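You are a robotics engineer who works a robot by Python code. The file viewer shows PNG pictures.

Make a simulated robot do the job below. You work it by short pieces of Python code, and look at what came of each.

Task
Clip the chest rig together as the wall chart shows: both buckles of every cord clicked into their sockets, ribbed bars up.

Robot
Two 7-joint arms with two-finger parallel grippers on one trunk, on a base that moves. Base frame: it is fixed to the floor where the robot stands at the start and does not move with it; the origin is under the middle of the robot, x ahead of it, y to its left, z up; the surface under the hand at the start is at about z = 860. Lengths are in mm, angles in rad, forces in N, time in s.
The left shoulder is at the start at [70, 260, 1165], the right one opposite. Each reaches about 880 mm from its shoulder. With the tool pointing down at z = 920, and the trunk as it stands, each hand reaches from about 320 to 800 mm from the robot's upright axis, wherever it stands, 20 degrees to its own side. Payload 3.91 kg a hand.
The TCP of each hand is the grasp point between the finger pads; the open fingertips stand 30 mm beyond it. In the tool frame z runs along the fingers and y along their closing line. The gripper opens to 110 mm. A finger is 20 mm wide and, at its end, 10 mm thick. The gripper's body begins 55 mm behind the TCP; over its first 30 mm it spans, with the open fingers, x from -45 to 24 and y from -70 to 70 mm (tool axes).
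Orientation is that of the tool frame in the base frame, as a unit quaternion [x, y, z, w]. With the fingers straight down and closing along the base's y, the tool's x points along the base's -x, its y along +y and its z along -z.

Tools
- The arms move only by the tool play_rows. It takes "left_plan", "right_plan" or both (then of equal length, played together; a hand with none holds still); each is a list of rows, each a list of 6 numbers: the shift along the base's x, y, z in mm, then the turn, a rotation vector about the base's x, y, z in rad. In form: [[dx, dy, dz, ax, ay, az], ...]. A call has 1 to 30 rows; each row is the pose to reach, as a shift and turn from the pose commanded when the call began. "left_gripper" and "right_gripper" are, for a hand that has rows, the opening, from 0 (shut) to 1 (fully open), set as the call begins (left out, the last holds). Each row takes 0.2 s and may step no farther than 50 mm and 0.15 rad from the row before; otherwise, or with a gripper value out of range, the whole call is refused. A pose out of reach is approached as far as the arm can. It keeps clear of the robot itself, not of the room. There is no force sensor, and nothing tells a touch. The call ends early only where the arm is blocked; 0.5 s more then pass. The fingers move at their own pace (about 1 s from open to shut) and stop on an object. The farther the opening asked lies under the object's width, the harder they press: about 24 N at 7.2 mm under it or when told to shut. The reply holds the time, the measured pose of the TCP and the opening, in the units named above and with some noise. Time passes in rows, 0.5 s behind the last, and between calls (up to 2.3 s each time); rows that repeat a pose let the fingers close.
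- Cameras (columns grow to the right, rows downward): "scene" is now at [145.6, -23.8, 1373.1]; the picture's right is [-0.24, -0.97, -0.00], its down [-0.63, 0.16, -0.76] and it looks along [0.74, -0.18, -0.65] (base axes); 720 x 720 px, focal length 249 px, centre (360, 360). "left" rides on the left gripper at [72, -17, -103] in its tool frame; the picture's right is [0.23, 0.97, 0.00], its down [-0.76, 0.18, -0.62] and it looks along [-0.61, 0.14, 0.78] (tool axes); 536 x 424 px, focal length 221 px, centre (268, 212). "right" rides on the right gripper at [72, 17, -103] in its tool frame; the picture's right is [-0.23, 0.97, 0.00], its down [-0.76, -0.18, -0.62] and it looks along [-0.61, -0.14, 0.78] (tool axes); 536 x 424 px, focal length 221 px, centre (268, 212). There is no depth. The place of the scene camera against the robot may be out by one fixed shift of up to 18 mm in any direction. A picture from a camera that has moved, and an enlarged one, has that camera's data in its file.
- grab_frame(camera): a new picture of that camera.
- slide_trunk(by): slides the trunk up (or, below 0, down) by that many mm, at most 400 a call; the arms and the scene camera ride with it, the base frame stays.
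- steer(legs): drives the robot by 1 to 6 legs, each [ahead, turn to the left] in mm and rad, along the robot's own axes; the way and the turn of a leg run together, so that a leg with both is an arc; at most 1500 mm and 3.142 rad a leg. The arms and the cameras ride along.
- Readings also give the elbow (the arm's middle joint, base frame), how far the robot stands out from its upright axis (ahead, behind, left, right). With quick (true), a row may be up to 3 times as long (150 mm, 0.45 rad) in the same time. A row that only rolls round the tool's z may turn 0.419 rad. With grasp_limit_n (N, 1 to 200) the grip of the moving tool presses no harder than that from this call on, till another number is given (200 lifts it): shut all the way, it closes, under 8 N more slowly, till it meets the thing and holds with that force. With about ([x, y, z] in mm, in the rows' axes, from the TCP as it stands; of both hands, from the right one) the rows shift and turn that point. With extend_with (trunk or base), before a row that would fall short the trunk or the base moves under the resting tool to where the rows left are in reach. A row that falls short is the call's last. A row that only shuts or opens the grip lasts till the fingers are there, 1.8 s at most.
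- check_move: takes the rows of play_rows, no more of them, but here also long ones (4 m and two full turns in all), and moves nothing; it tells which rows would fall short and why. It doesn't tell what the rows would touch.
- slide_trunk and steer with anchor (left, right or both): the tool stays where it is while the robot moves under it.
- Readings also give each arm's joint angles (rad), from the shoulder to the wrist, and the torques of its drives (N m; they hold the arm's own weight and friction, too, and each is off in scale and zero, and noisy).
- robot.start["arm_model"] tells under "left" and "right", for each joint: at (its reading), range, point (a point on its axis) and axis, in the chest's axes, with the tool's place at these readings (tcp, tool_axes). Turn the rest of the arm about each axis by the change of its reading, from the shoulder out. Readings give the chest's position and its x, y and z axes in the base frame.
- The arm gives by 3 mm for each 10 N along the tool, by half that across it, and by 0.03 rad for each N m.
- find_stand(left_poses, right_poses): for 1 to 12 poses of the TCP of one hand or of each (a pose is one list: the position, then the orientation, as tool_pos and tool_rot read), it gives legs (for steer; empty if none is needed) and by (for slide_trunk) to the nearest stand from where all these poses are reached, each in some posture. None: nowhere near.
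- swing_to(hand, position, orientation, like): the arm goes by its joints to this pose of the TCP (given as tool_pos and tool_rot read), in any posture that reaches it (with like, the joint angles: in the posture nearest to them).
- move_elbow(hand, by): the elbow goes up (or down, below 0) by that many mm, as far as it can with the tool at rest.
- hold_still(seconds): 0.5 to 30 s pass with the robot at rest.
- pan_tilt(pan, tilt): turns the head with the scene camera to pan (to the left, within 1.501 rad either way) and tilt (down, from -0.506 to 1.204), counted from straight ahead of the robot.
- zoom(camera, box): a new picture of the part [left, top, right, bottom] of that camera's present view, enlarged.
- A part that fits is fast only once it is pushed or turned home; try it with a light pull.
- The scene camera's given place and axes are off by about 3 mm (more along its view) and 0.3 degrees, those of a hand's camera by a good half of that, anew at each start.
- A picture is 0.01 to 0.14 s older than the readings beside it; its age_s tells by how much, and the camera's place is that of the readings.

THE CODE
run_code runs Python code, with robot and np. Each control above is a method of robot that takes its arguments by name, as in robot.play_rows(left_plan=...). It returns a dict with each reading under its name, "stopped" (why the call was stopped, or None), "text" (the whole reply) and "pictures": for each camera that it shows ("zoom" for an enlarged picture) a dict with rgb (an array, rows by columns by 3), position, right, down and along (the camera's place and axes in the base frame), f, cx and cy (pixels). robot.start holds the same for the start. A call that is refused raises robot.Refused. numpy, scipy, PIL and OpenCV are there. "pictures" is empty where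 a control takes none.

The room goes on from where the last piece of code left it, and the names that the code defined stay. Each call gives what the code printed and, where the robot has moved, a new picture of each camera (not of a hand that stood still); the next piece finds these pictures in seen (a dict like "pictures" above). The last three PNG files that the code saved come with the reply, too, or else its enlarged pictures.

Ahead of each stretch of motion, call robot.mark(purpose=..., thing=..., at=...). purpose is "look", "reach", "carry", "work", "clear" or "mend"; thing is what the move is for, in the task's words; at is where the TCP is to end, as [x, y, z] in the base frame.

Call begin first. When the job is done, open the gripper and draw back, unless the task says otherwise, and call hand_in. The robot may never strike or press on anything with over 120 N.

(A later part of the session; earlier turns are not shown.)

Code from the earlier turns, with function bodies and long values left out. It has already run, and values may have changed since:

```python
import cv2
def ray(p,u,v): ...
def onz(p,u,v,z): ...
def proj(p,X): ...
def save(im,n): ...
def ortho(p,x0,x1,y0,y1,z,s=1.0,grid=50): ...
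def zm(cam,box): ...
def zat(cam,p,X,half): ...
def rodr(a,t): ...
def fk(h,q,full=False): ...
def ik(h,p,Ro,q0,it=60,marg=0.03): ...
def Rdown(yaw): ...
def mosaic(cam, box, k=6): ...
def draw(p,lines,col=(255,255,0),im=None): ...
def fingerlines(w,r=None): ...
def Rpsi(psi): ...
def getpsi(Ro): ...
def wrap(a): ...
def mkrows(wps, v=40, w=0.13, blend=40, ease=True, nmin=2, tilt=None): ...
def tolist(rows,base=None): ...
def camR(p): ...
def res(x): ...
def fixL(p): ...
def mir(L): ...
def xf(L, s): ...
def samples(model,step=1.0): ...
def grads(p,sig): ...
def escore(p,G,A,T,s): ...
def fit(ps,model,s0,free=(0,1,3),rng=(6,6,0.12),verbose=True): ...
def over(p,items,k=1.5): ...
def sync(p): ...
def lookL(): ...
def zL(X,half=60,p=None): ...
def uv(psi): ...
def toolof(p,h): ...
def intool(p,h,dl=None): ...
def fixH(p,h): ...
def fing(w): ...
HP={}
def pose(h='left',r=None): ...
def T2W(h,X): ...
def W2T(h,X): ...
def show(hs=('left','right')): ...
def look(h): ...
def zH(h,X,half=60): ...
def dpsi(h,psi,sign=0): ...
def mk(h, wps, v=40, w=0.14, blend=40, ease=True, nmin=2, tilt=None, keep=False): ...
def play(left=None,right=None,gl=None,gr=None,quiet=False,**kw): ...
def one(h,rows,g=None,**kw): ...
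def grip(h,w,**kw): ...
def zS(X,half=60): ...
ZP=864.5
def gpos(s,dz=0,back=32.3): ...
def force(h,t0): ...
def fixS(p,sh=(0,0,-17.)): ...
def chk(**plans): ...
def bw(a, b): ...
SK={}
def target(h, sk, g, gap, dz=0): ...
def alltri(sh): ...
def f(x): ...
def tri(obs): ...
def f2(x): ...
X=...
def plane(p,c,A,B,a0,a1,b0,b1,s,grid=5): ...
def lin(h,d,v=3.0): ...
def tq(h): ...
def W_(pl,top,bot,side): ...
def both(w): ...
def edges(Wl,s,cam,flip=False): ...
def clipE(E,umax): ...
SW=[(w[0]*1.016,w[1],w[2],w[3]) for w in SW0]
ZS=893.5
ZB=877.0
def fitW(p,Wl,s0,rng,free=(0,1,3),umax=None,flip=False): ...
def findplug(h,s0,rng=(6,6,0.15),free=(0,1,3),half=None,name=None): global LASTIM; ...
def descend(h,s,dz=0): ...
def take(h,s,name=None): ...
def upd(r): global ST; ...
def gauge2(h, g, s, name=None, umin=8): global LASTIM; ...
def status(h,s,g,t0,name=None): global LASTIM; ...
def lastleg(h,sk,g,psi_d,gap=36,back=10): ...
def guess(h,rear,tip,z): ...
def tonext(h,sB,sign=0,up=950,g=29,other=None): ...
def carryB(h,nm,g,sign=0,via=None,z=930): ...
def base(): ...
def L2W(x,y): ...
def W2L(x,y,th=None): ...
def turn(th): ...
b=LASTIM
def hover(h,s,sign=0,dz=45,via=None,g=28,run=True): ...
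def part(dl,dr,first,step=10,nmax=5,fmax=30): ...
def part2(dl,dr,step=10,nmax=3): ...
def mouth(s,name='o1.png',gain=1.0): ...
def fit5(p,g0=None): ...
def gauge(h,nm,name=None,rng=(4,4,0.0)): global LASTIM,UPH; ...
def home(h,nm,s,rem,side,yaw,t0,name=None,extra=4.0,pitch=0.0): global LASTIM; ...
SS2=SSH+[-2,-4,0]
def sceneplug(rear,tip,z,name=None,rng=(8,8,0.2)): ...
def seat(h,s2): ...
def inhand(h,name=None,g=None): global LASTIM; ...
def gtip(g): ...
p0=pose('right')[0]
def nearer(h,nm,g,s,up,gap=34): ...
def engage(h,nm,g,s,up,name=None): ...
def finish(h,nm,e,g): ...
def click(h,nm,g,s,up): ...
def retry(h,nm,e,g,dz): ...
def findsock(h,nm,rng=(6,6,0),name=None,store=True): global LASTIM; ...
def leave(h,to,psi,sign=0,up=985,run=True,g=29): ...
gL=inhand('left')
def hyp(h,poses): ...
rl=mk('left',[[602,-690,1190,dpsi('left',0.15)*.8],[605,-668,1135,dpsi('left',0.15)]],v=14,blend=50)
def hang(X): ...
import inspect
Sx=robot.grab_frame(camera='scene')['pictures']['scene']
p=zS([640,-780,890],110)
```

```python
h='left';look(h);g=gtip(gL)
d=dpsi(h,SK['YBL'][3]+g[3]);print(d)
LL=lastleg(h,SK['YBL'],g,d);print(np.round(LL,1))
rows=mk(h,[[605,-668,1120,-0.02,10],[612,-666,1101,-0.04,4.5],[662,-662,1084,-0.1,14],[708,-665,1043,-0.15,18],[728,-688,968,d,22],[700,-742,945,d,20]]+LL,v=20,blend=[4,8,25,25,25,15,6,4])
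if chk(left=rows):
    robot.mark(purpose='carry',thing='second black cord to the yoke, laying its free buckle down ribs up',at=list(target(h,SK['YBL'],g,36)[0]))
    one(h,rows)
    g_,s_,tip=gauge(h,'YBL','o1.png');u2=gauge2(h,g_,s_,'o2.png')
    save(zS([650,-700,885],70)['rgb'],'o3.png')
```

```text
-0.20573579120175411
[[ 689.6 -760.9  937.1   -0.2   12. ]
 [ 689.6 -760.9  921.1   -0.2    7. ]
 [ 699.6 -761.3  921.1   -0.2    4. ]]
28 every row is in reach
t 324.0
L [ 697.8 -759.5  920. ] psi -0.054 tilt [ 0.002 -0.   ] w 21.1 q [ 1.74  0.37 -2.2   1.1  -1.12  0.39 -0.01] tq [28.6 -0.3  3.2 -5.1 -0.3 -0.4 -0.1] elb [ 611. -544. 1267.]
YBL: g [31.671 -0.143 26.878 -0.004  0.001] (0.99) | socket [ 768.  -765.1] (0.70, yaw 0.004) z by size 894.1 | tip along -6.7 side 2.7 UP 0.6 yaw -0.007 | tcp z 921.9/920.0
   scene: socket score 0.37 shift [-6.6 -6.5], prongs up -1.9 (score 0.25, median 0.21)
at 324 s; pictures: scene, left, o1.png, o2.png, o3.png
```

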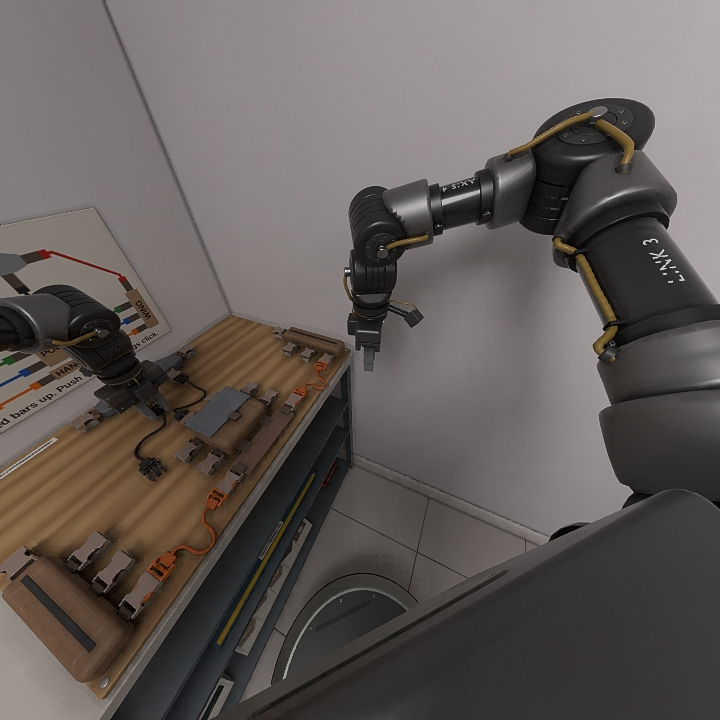

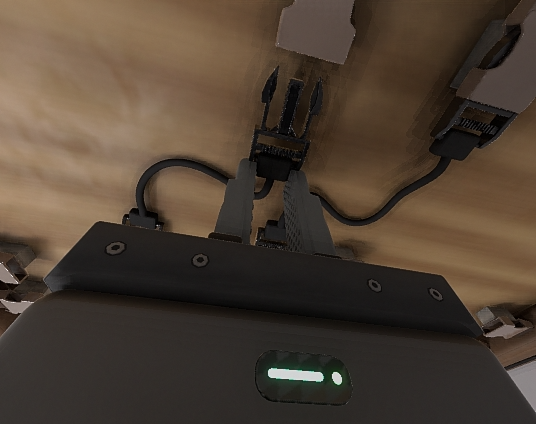

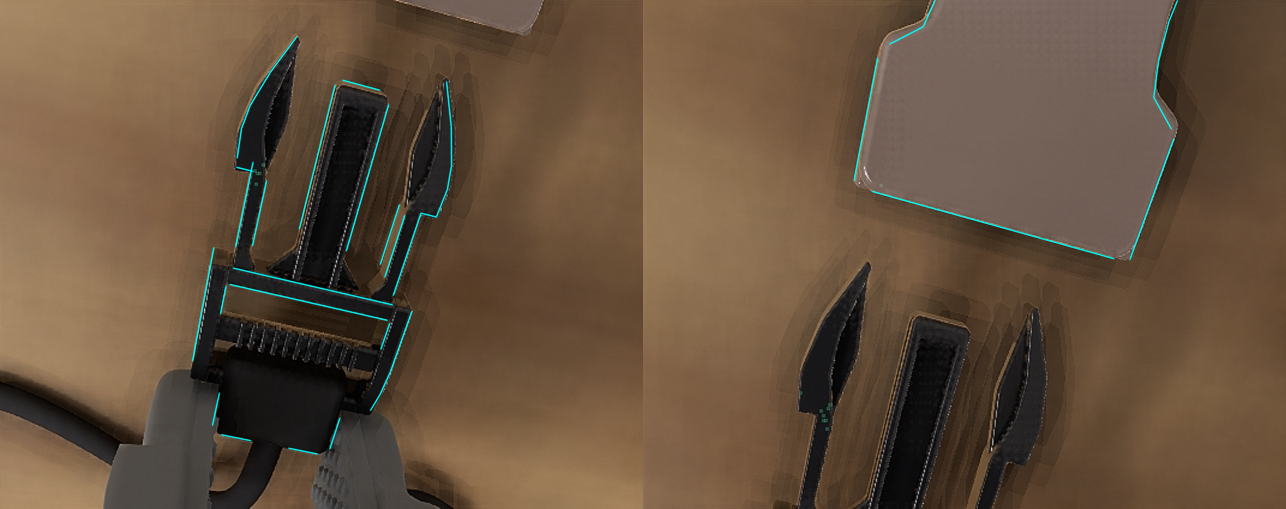

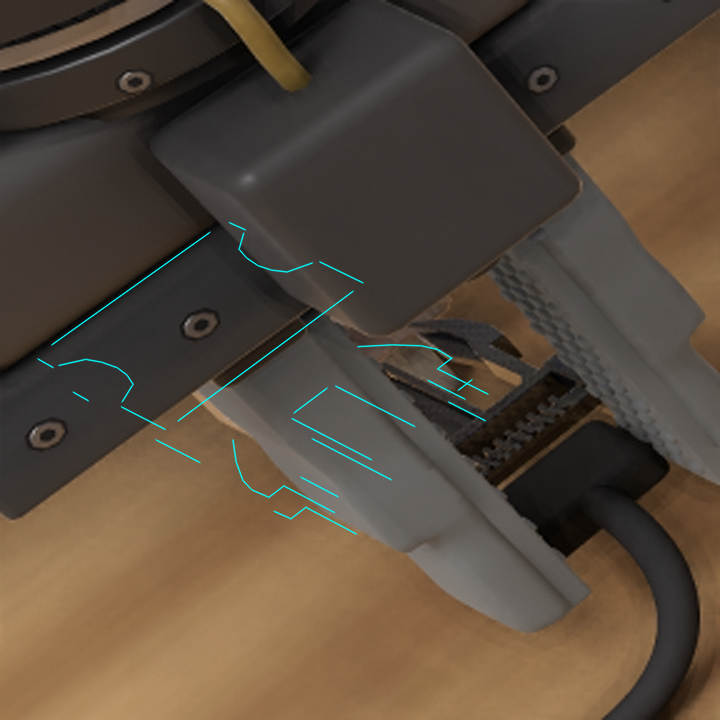

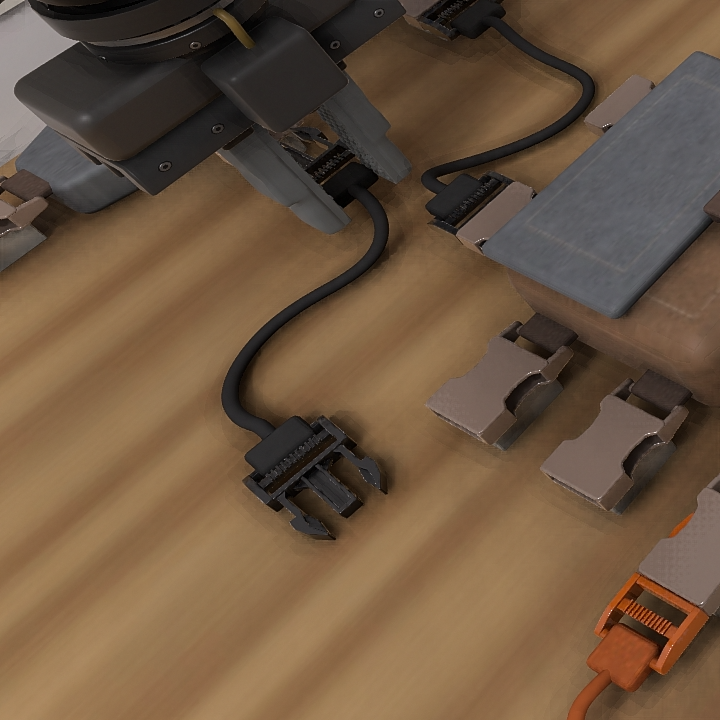

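```python
e=click('left','YBL',g_,s_,UPH)
```

```text
left to go 27.6 side -1.1 yaw -0.008 force along 0.8 up 1.0 tcp z 919.6/919.6
   YBL: press 9.9 N, pull -2.3 N, came back 0.3 mm; tcp z 919.1
at 328 s; pictures: scene, left, o1.png
```

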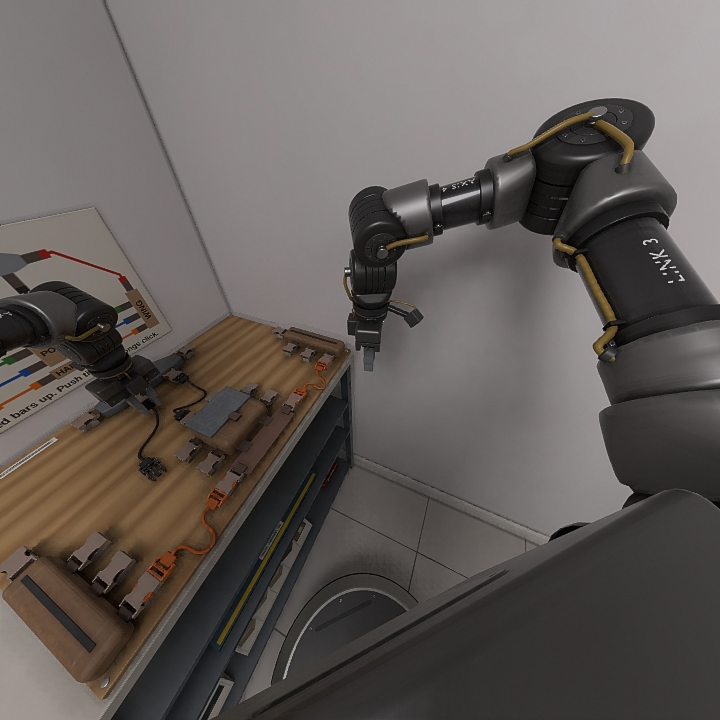

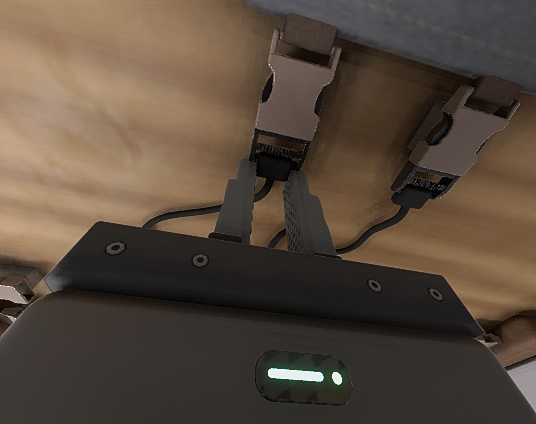

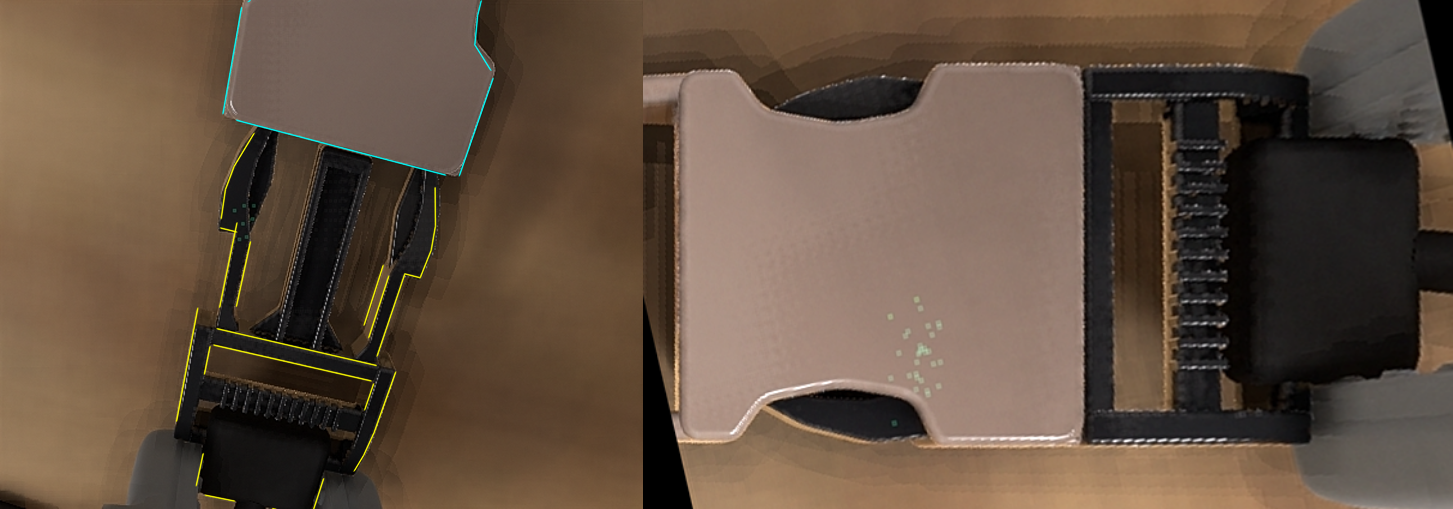

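```python
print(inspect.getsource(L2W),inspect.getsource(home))
X=L2W([538,95,1005]);print(X)
th=base()[1]
grip_rows=None
p0,R0=pose('left');b=p0-3*R0[:,0]
rows=mk('left',[[b[0],b[1],985,0,20],[*X,dpsi('left',2.23+th)]],blend=25,w=0.145)
print(chk(left=rows))
```

```text
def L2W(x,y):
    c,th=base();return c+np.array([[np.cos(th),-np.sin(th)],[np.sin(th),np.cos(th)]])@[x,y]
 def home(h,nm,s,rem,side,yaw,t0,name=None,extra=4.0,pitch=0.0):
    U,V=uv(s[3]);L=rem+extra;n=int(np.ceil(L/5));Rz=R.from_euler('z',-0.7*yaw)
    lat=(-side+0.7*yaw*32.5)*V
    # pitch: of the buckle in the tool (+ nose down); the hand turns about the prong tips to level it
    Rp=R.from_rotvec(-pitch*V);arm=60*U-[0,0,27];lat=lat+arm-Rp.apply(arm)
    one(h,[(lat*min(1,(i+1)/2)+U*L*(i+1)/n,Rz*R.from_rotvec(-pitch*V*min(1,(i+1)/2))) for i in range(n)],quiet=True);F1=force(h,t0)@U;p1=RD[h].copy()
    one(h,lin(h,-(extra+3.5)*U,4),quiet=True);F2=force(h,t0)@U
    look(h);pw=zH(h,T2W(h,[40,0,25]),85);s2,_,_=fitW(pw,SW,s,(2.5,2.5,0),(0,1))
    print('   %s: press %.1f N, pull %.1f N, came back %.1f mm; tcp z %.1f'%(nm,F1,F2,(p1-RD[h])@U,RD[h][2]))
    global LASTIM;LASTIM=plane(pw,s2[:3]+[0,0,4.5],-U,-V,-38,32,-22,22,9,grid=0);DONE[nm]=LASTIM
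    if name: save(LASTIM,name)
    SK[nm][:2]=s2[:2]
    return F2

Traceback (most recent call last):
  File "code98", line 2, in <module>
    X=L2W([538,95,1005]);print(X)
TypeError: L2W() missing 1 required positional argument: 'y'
at 328 s; pictures: none, as the robot has not moved
```

```python
X=np.r_[L2W(538,95),1005];print(X)
th=base()[1]
p0,R0=pose('left');b=p0-3*R0[:,0]
rows=mk('left',[[b[0],b[1],985,0,20],[*X,dpsi('left',2.23+th)]],blend=25,w=0.145)
if chk(left=rows):
    robot.mark(purpose='clear',thing='black buckle clicked into the yoke',at=list(X))
    leave('left',X,2.23+th)
    look('left')
    save(ortho(HP['left'],380,930,-1100,-500,893,1.4),'o1.png')
    robot.mark(purpose='reach',thing='free buckle of the second black cord',at=[655,-663,950])
    turn(0.02)
    save(zS([650,-700,885],90)['rgb'],'o2.png')
    show()
```

```text
[ 473.739 -815.114 1005.   ]
15 every row is in reach
15 every row is in reach
t 331.8
L [ 473.7 -815.6 1001.2] psi 1.384 tilt [-0.006  0.001] w 29.1 q [ 1.89  0.18 -1.96  1.62 -1.23  0.29  2.09] tq [25.5  2.3  4.9 -4.2 -0.3 -0.4 -0.2] elb [ 554. -599. 1331.]
base (array([  45.1, -475.1]), np.float64(0.018701560163134418)) None
L [ 583.  -370.   999.5] psi 2.252 tilt [-0.002 -0.004] w 29.1 q [ 1.89  0.18 -1.96  1.61 -1.23  0.3   2.09] tq [26.   2.1  5.  -4.5 -0.4 -0.4 -0.1] elb [ 471. -166. 1336.]
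R [ 569.4 -666.9 1041.9] psi -2.032 tilt [-0.004  0.004] w 28.9 q [ 2.04  0.43 -2.05  1.82 -1.21  0.35  1.83] tq [20.9 -1.2  7.1 -1.4  0.   0.   0. ] elb [ 446. -860. 1369.]
at 335 s; pictures: scene, right, left, o1.png, o2.png
```

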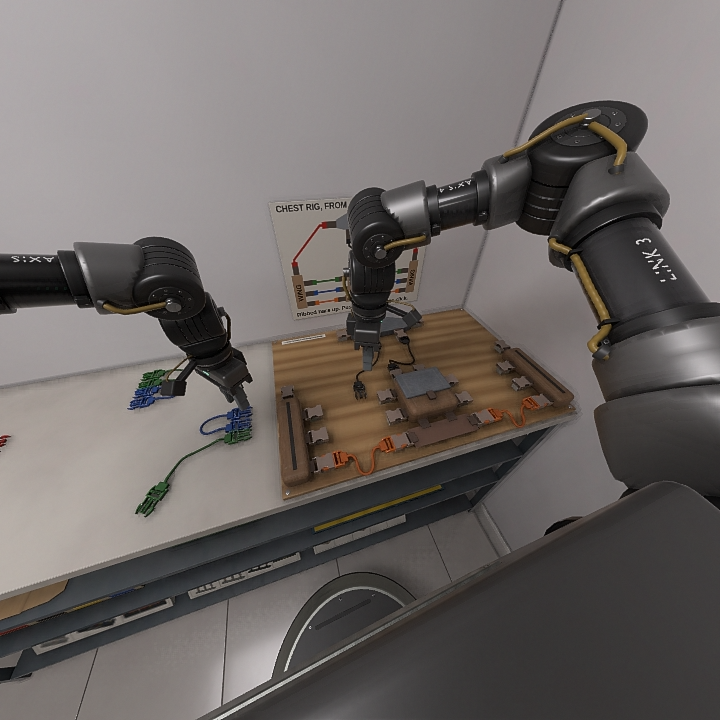

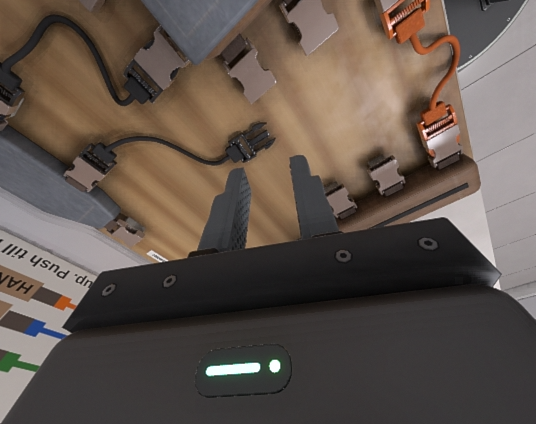

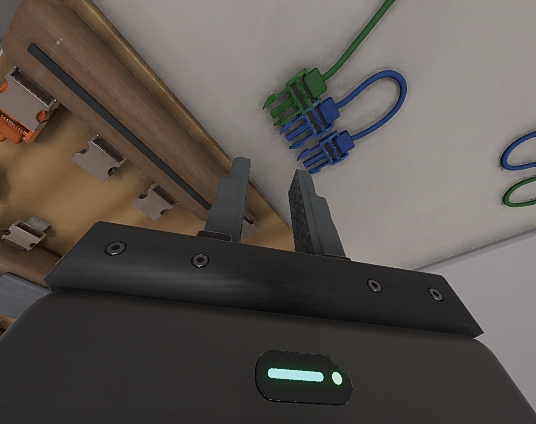

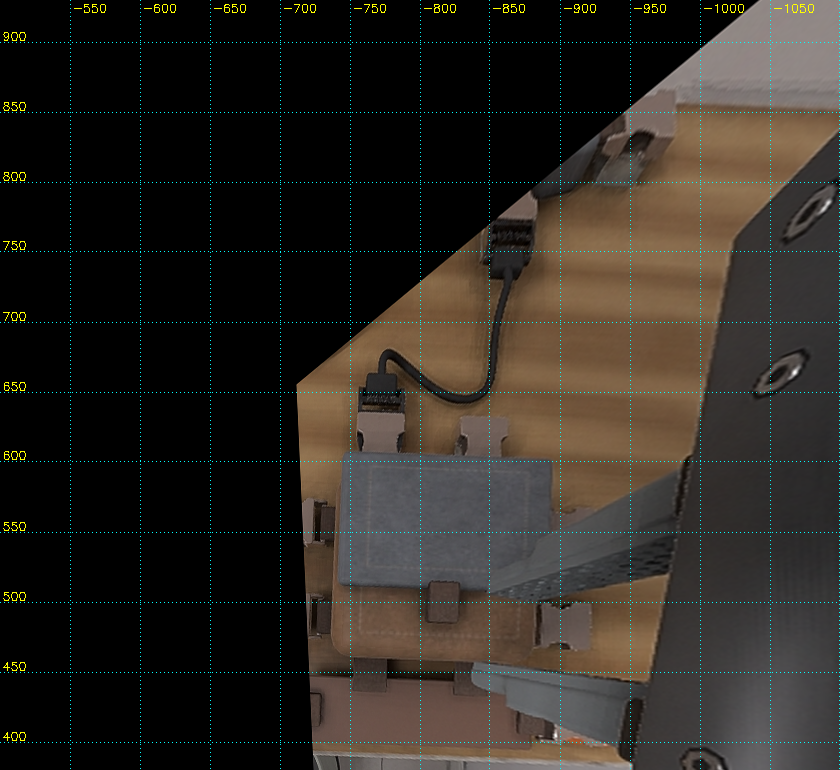

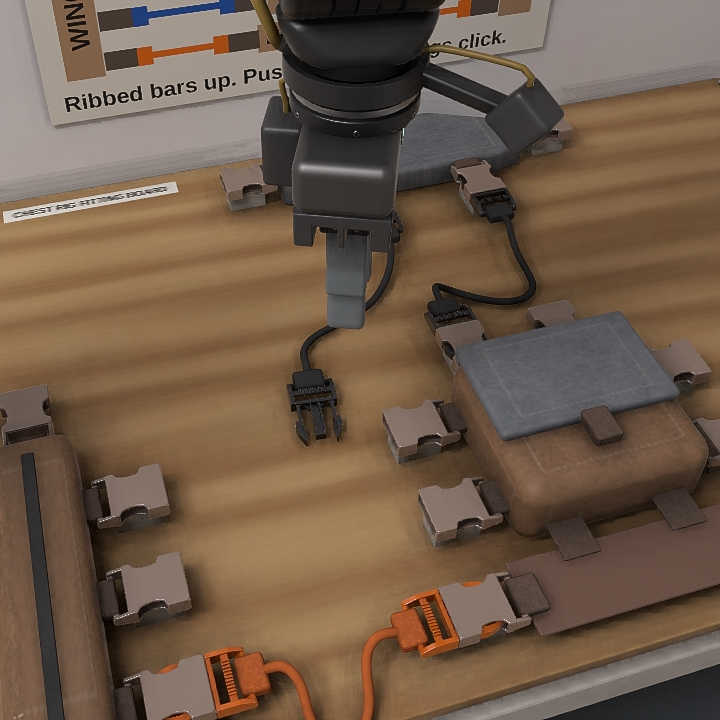

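```python
h='right';look(h)
s0=guess(h,(228,156),(272,133),ZB);print(s0)
sB=findplug(h,s0,(8,8,0.25),name='o1.png')
save(ortho(HP[h],500,900,-950,-550,880,1.8),'o2.png')
psiB=sB[3] if sB[3]<0 else sB[3]-2*np.pi
G=gpos(sB,45,35);G0=gpos(sB)
P,ps=target(h,SK['PTR'],[32,0,26.5,0],36);P2,_=target(h,SK['PTR'],[32,0,26.5,0],-4)
hyp(h,[[*G,psiB],[*G0,psiB],[P[0],P[1],950,ps-2*np.pi],[*P,ps-2*np.pi],[*P2,ps-2*np.pi]])
```

```text
length 62.72939614106239
[ 606.845 -658.565  877.       2.932]
buckle [ 606.54  -658.059  877.       2.997] score 0.81 | free: z 875.8 pitch -0.00 roll -0.05 score 0.82
every row is in reach
at 335 s; pictures: scene, o1.png, o2.png
```

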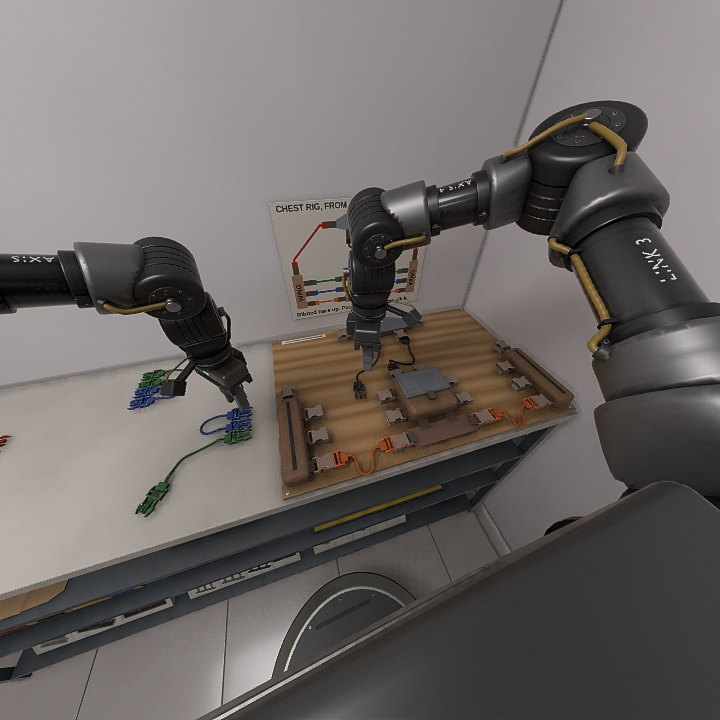

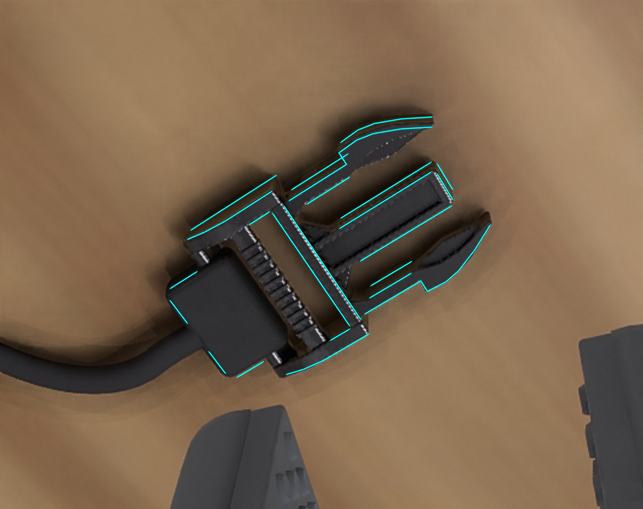

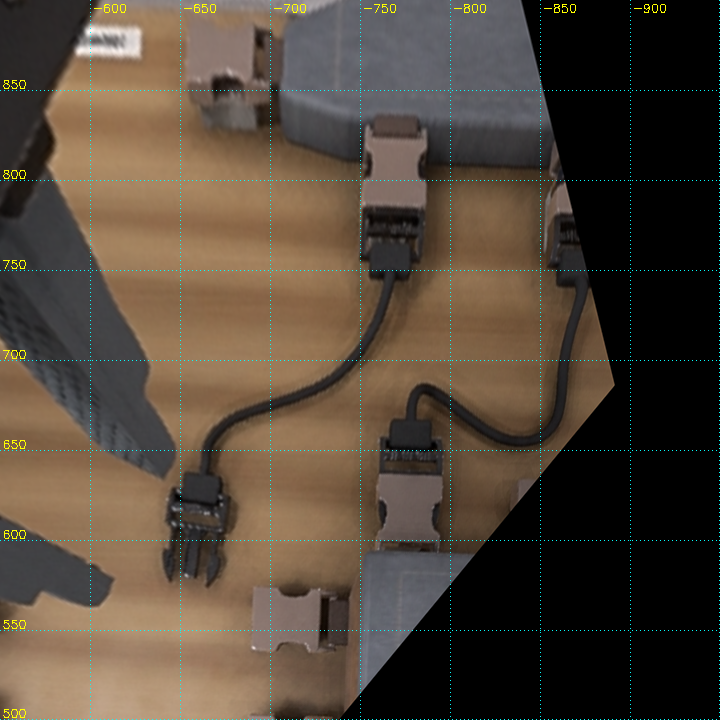

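```python
h='right'
# measure the yoke's left side socket from here, for later
try:
    c=np.array([835,-655,ZS]);p=zH(h,c+[0,-17,0],45)
    sY,E,sc=fitW(p,SW,np.r_[c,-1.612],(14,10,0),(0,1));print('YSL',sY[:4],sc);save(over(p,[(E,sY)],1),'o3.png')
except Exception as ex: print(ex)
robot.mark(purpose='reach',thing='free buckle of the second black cord',at=list(gpos(sB)))
hover(h,sB,sign=-1)
sB=findplug(h,sB,(4,4,0.08))
gR=take(h,sB,'o1.png');show()
```

```text
YSL [ 849.05  -658.158  893.5     -1.62 ] 0.6950193491594115
11 every row is in reach
buckle [ 606.73  -657.841  877.       2.99 ] score 0.78 | free: z 877.7 pitch 0.02 roll 0.05 score 0.78
at bottom, buckle in tool [36.483  0.381 26.254] dpsi -0.011 z 903.38 score 0.77
gripped w 21.1
right in hand [32.264 -0.288 28.717 -0.007  0.007] score 0.84
grip z 27.91999999999996
L [ 582.8 -369.6 1000. ] psi 2.250 tilt [0. 0.] w 29.1 q [ 1.88  0.18 -1.96  1.61 -1.23  0.29  2.09] tq [26.4  2.1  4.7 -4.2 -0.3 -0.3 -0.2] elb [ 472. -167. 1333.]
R [ 638.  -662.3  904.9] psi 2.989 tilt [ 0.002 -0.005] w 21.1 q [ 1.67  0.34 -2.    1.4  -1.19  0.16  2.81] tq [23.7  0.1  6.8 -0.4 -0.1  0.2 -0.1] elb [ 493. -828. 1252.]
at 340 s; pictures: scene, right, o3.png, o1.png
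```

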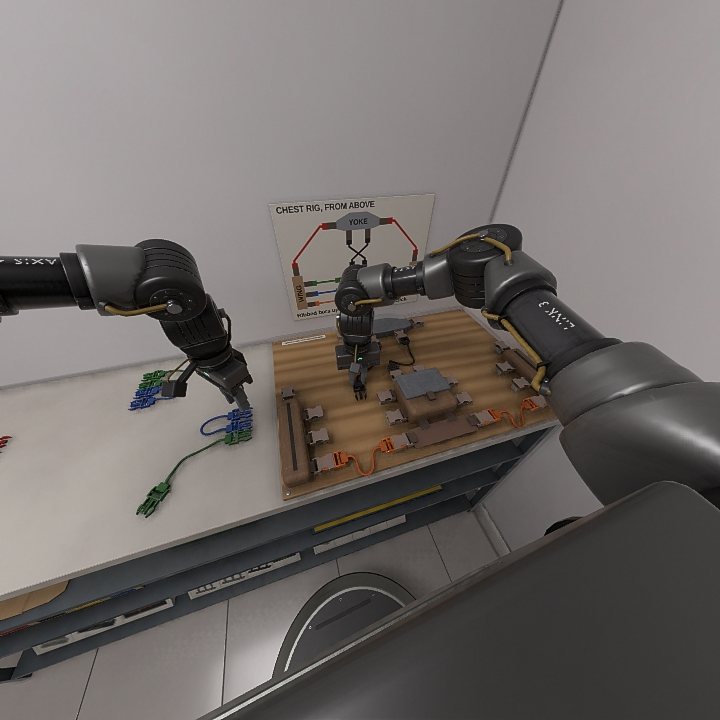

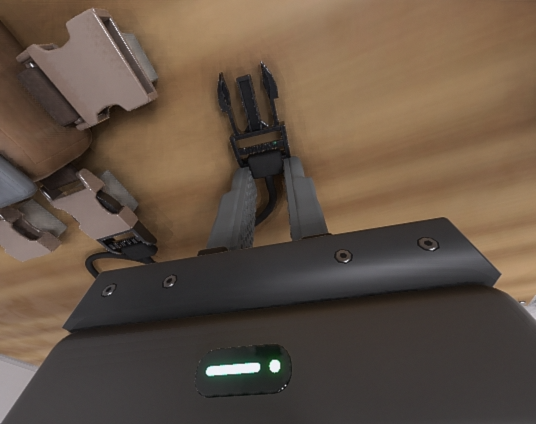

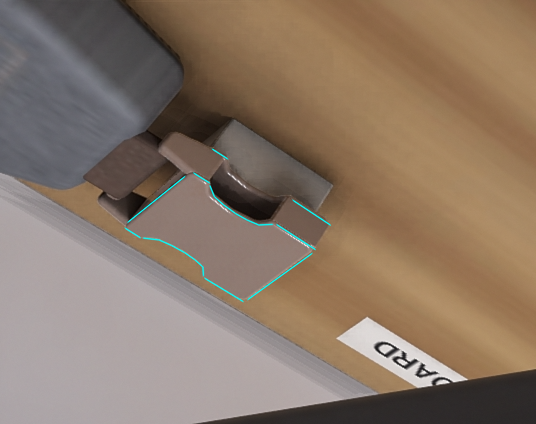

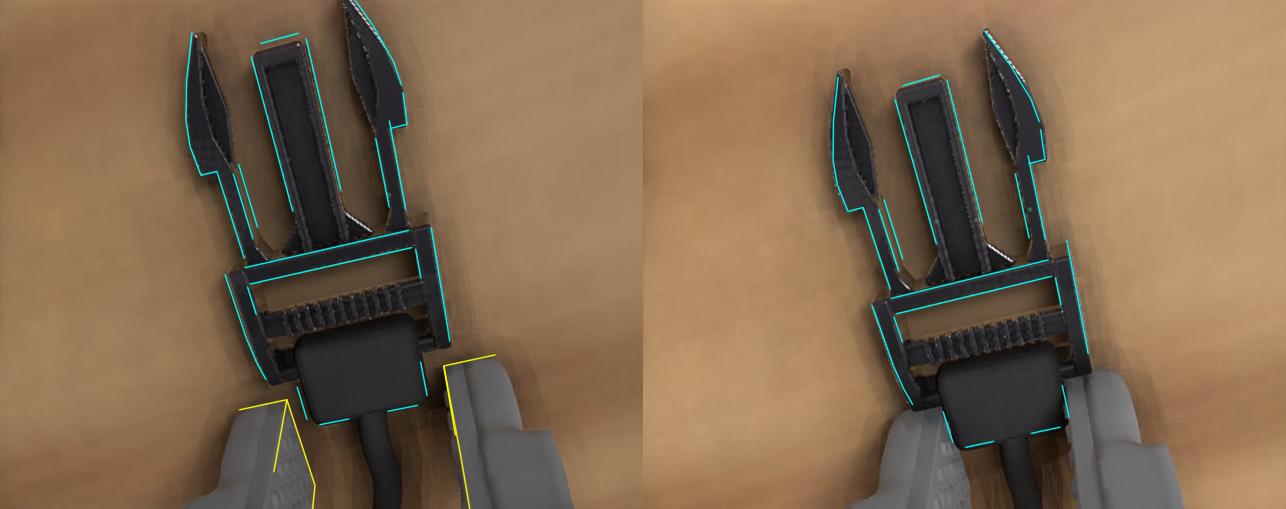

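```python
h='right';SK['YSL']=np.array([848,-658,ZS,-1.612]);g=gtip(gR);g[2]-=0.4
d=dpsi(h,SK['PTR'][3]+g[3]);LL=lastleg(h,SK['PTR'],g,d,back=8);print(np.round(LL,2))
rows=mk(h,[[640,-664,935,0,14],[664,-760,968,d*.5,24],[LL[0][0]-4,LL[0][1]+4,948,d,20]]+LL[1:],v=22,blend=[15,30,12,6])
if chk(right=rows):
    robot.mark(purpose='carry',thing='second buckle of the black cord to the pouch',at=list(target(h,SK['PTR'],g,36)[0]))
    one(h,rows)
    g_,s_,tip=gauge(h,'PTR','o1.png');u2=gauge2(h,g_,s_,'o2.png')
```

```text
[[ 700.42 -848.8   938.03    0.11   12.  ]
 [ 700.42 -848.8   922.03    0.11    7.  ]
 [ 692.42 -848.49  922.03    0.11    4.  ]]
18 every row is in reach
t 343.9
R [ 691.6 -849.6  921.5] psi 3.094 tilt [-0.006  0.006] w 21.1 q [ 1.72  0.51 -2.18  1.03 -1.16  0.38  2.2 ] tq [23.6 -2.1  5.  -2.4 -0.1  0.2 -0.1] elb [ 463. -892. 1261.]
PTR: g [32.249 -0.146 28.295 -0.01   0.047] (0.88) | socket [ 625.3 -845.8] (0.76, yaw -0.005) z by size 892.8 | tip along -2.7 side -0.3 UP -1.4 yaw 0.001 | tcp z 921.2/921.5
   scene: socket score 0.65 shift [-1.9 -5.4], prongs up -0.3 (score 0.54, median 0.34)
at 344 s; pictures: scene, right, o1.png, o2.png
```

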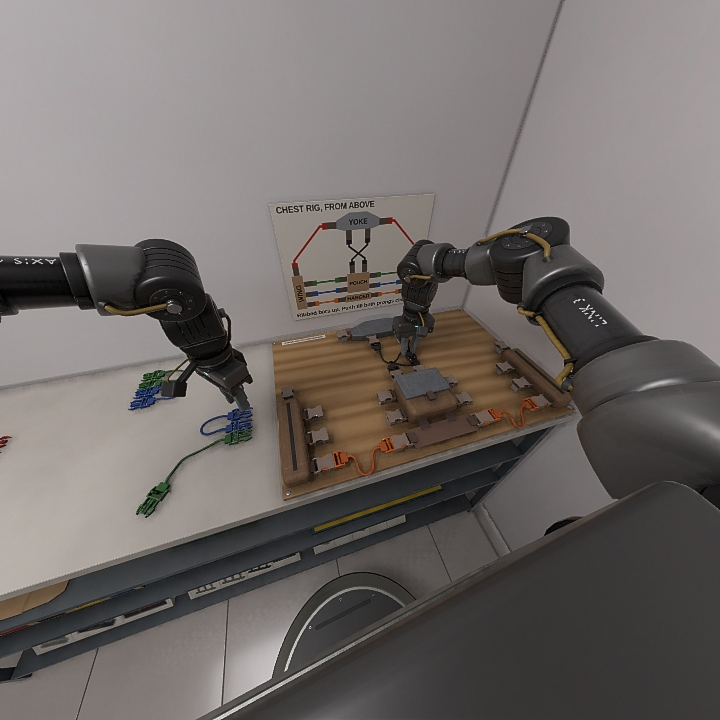

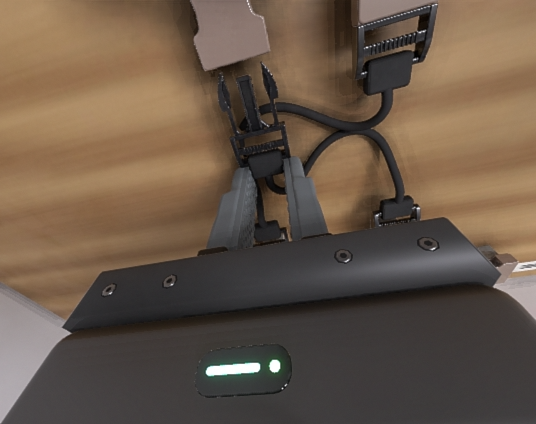

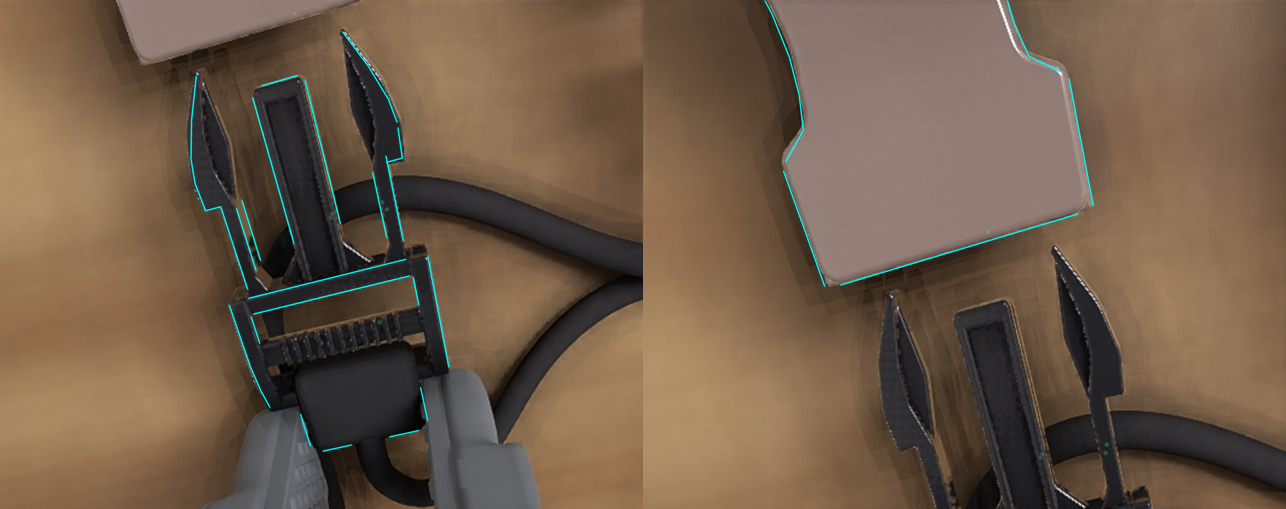

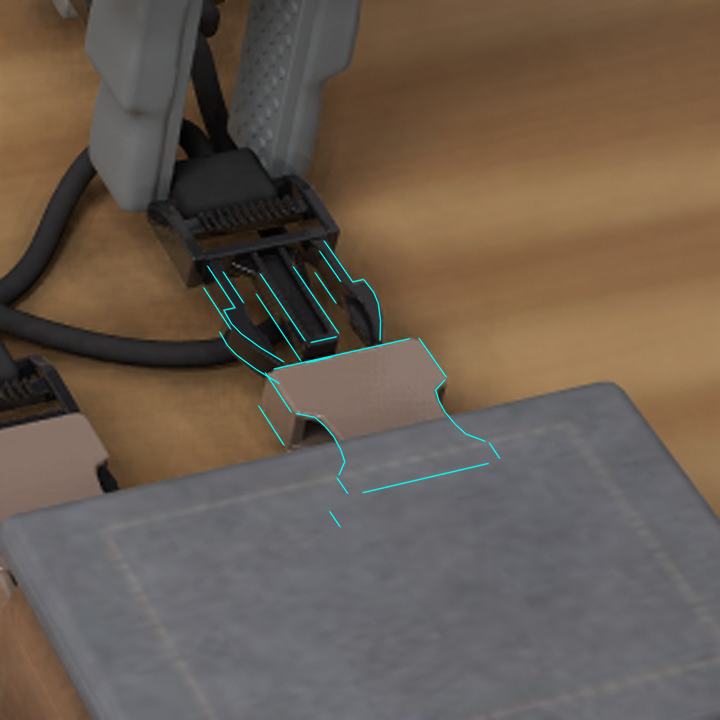

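```python
e=click('right','PTR',g_,s_,-1.0)
```

```text
left to go 27.9 side 0.6 yaw -0.002 force along 0.7 up 1.4 tcp z 922.7/921.8
   PTR: press 9.7 N, pull -5.6 N, came back 0.5 mm; tcp z 918.5
at 348 s; pictures: scene, right, o1.png
```

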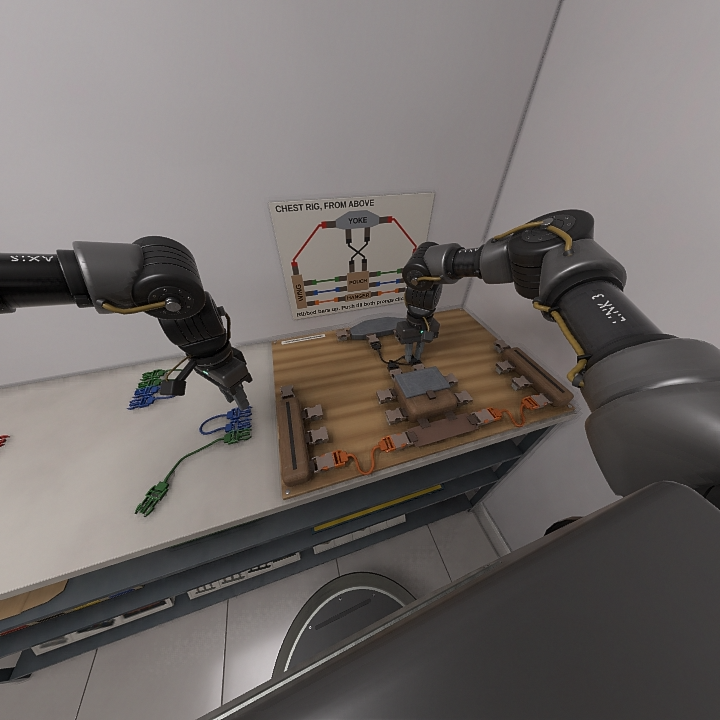

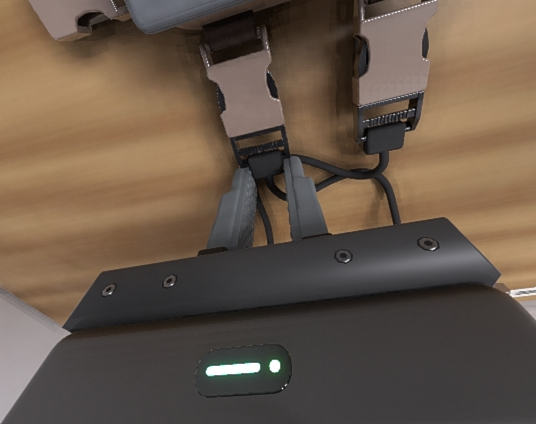

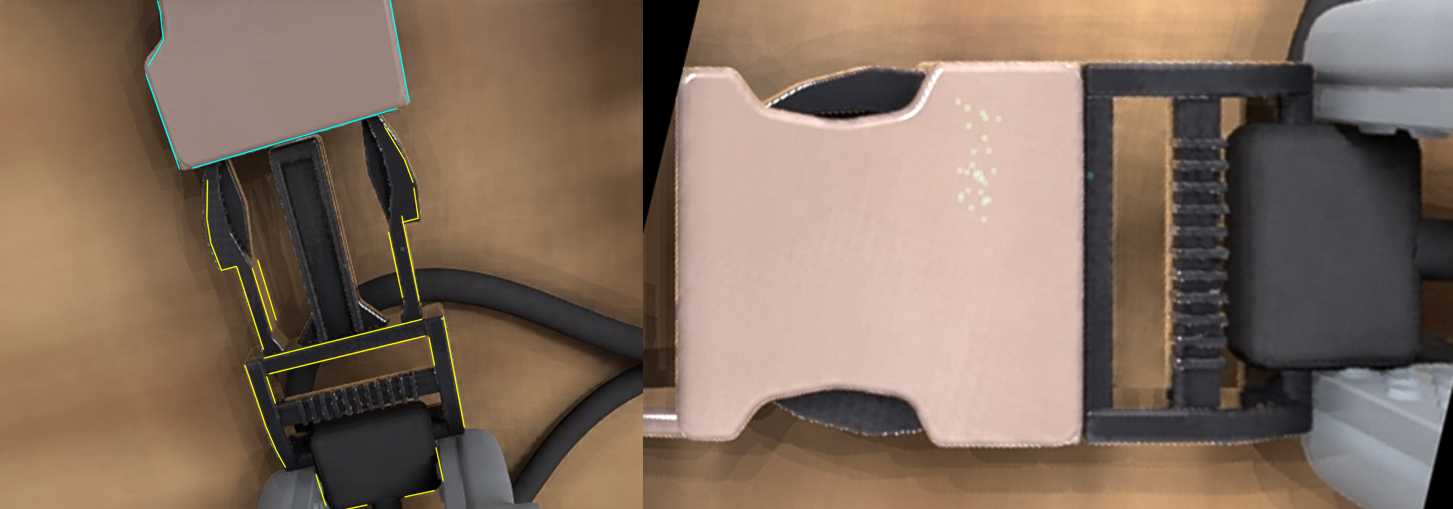

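```python
def hypH(h,poses,th,c2=None,n=200):
    # reach test for world poses [x,y,z,psi unwrapped] as if the base stood at c2 with heading th
    c,t0=base();c2=c if c2 is None else np.array(c2,float);a=t0-th;M=np.array([[np.cos(a),-np.sin(a)],[np.sin(a),np.cos(a)]])
    p0=pose(h)[0];ps=getpsi(pose(h)[1]);L=[]
    for q in poses:
        xy=c+M@(np.array(q[:2])-c2);L.append([float(xy[0]-p0[0]),float(xy[1]-p0[1]),float(q[2]-p0[2]),0.,0.,float(q[3]+a-ps)])
    print(h,'th %.2f:'%th,robot.check_move(**{h+'_plan':L})['text'][:n])
look('left');look('right')
B2=findplug('left',[646.7,-336.9,ZP,-1.64],(8,8,0.15),name='o1.png')
save(ortho(HP['left'],480,780,-420,-150,ZP+3,3),'o2.png')
Sx=fixS(robot.grab_frame(camera='scene')['pictures']['scene'],SS2)
GL=sceneplug((163,486),(139,516),ZP,'o3.png')
show()
# right hand's heading is about 3.09 now; unwrap so that the wrist turns back to the middle of its range
ps=getpsi(pose('right')[1]);print(ps)
k=2*np.pi if ps>0 else 0
for th in (0.3,0.4):
    hypH('right',[[650,-600,1000,-2.3+k],[649,-305,940,-1.64+k],[649,-305,891,-1.64+k]],th)
    hypH('left',[[511,-190,940,2.63],[511,-190,891,2.63]],th)
for th in (0.1,0.0,-0.1,-0.2):
    hypH('right',[[600,-997,1125,-2.64+k],[594,-1000,1072,-2.64+k],[553,-1021,1056,-2.4+k],[513,-1030,1025,-2.1+k],[475,-1020,972,-1.7+k],[475,-990,921,-1.61+k],[473,-1038,921,-1.61+k]],th)
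```

```text
buckle [ 646.847 -338.403  864.5     -1.642] score 0.85 | free: z 868.0 pitch -0.01 roll -0.01 score 0.90
scene buckle [ 485.104 -177.935  864.5      2.575] 0.97 length 56
L [ 582.6 -370.  1002.5] psi 2.252 tilt [-0.001 -0.004] w 29.1 q [ 1.89  0.18 -1.96  1.61 -1.23  0.3   2.09] tq [26.   2.1  4.7 -4.5 -0.3 -0.3 -0.2] elb [ 474. -167. 1330.]
R [ 658.  -846.8  920.1] psi 3.095 tilt [-0.002  0.044] w 21.1 q [ 1.75  0.57 -2.19  1.2  -1.17  0.35  2.28] tq [26.  -3.   6.9 -3.4  1.2 -0.7 -0.1] elb [ 452. -912. 1266.]
3.0950130241217675
right th 0.30: every row is in reach
left th 0.30: every row is in reach
right th 0.40: every row is in reach
left th 0.40: every row is in reach
right th 0.10: every row is in reach
right th 0.00: every row is in reach
right th -0.10: every row is in reach
right th -0.20: every row is in reach
at 348 s; pictures: scene, o1.png, o2.png, o3.png
```

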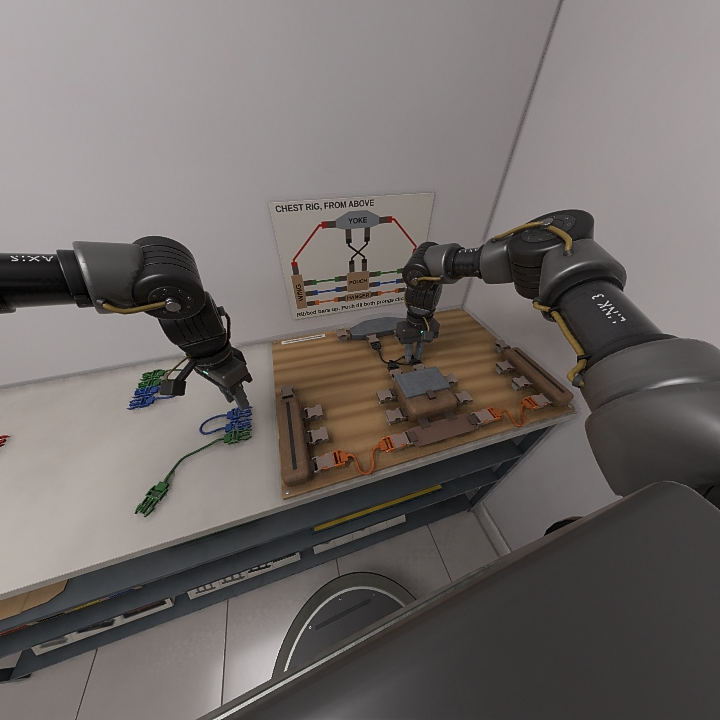

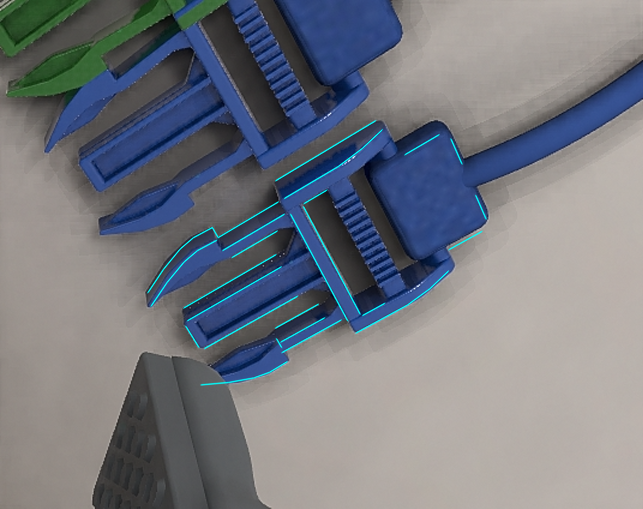

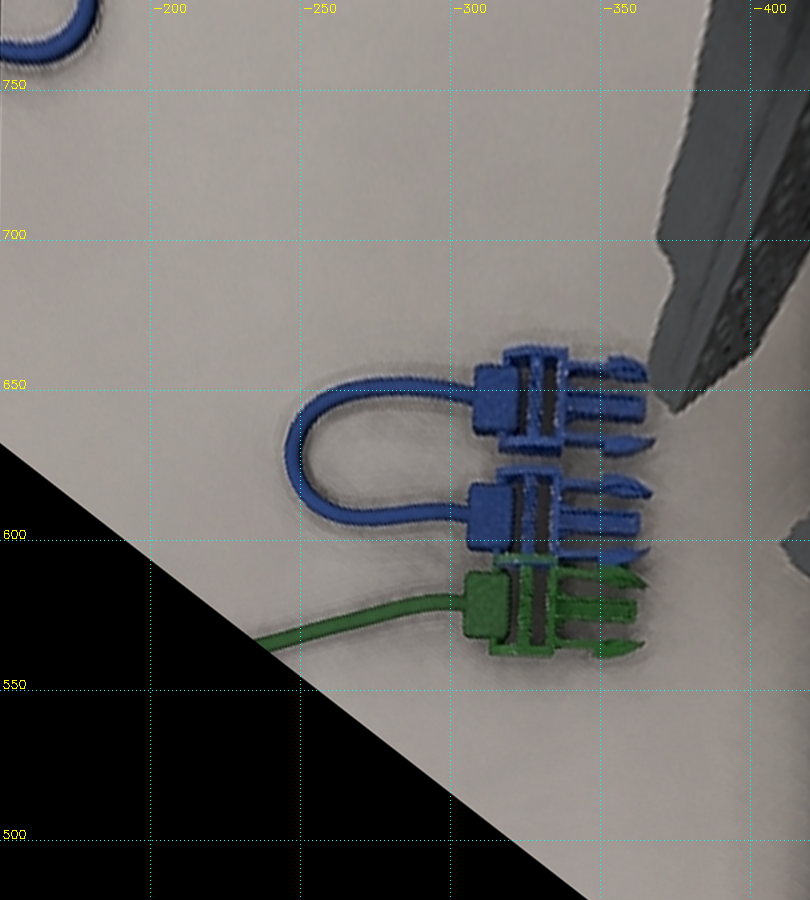

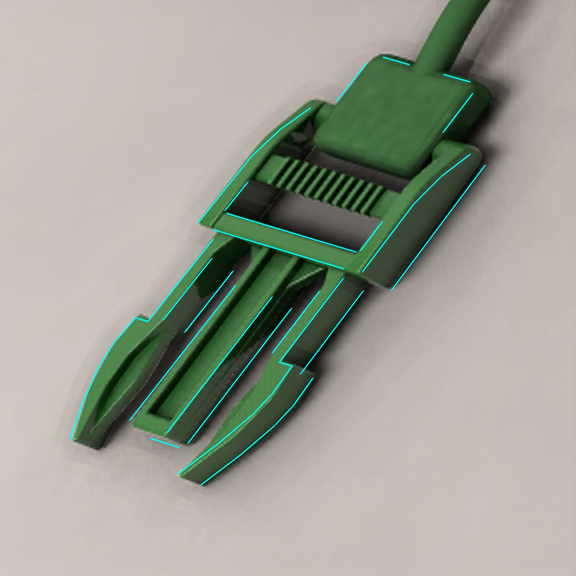

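```python
X=[660,-555,995]
robot.mark(purpose='clear',thing='black buckle clicked into the pouch',at=X)
leave('right',X,-1.97,sign=1)
look('right');save(ortho(HP['right'],560,900,-950,-600,885,2),'o3.png')
robot.mark(purpose='reach',thing='free buckles of the near blue and green cords',at=list(gpos(B2)))
turn(0.35)
GL=findplug('left',GL,(8,8,0.15));B2=findplug('right',B2,(8,8,0.1),name='o2.png')
rl=hover('left',GL,run=False);rr=hover('right',B2,run=False)
if chk(left=rl,right=rr):
    play(rl,rr,28,28);look('left');look('right')
    GL=findplug('left',GL,(4,4,0.08));a=LASTIM;B2=findplug('right',B2,(4,4,0.08));save(np.hstack([a,LASTIM]),'o1.png')
```

```text
14 every row is in reach
t 351.6
R [ 661.2 -556.5  993.9] psi -1.972 tilt [-0.002  0.003] w 29.0 q [ 1.89  0.03 -2.18  1.22 -1.11  0.5   1.63] tq [23.8  1.6  5.7 -2.3 -0.1 -0.  -0. ] elb [ 486. -714. 1329.]
base (array([  46.5, -472.9]), np.float64(0.3546743950649625)) None
buckle [ 486.111 -172.894  864.5      2.566] score 0.87 | free: z 865.2 pitch 0.01 roll -0.02 score 0.87
buckle [ 646.038 -339.674  864.5     -1.615] score 0.94 | free: z 864.6 pitch -0.02 roll -0.00 score 0.94
5 every row is in reach
t 354.9
L [ 514.4 -196.5  936.6] psi 2.563 tilt [0. 0.] w 27.5 q [ 1.77  0.18 -2.    1.6  -1.18  0.18  2.05] tq [26.7  2.4  5.2 -3.6 -0.3 -0.3 -0.1] elb [ 356.  -41. 1285.]
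R [ 649.2 -305.3  936.4] psi -1.619 tilt [-0.006  0.   ] w 28.1 q [ 1.76 -0.1  -2.22  1.03 -1.07  0.5   1.6 ] tq [24.5  0.1  5.  -2.3 -0.1 -0.1  0. ] elb [ 528. -506. 1277.]
buckle [ 485.743 -173.407  864.5      2.569] score 0.84 | free: z 867.6 pitch 0.04 roll -0.07 score 0.89
buckle [ 647.188 -337.69   864.5     -1.617] score 0.89 | free: z 865.3 pitch -0.03 roll -0.00 score 0.91
at 355 s; pictures: scene, right, left, o3.png, o2.png, o1.png
```

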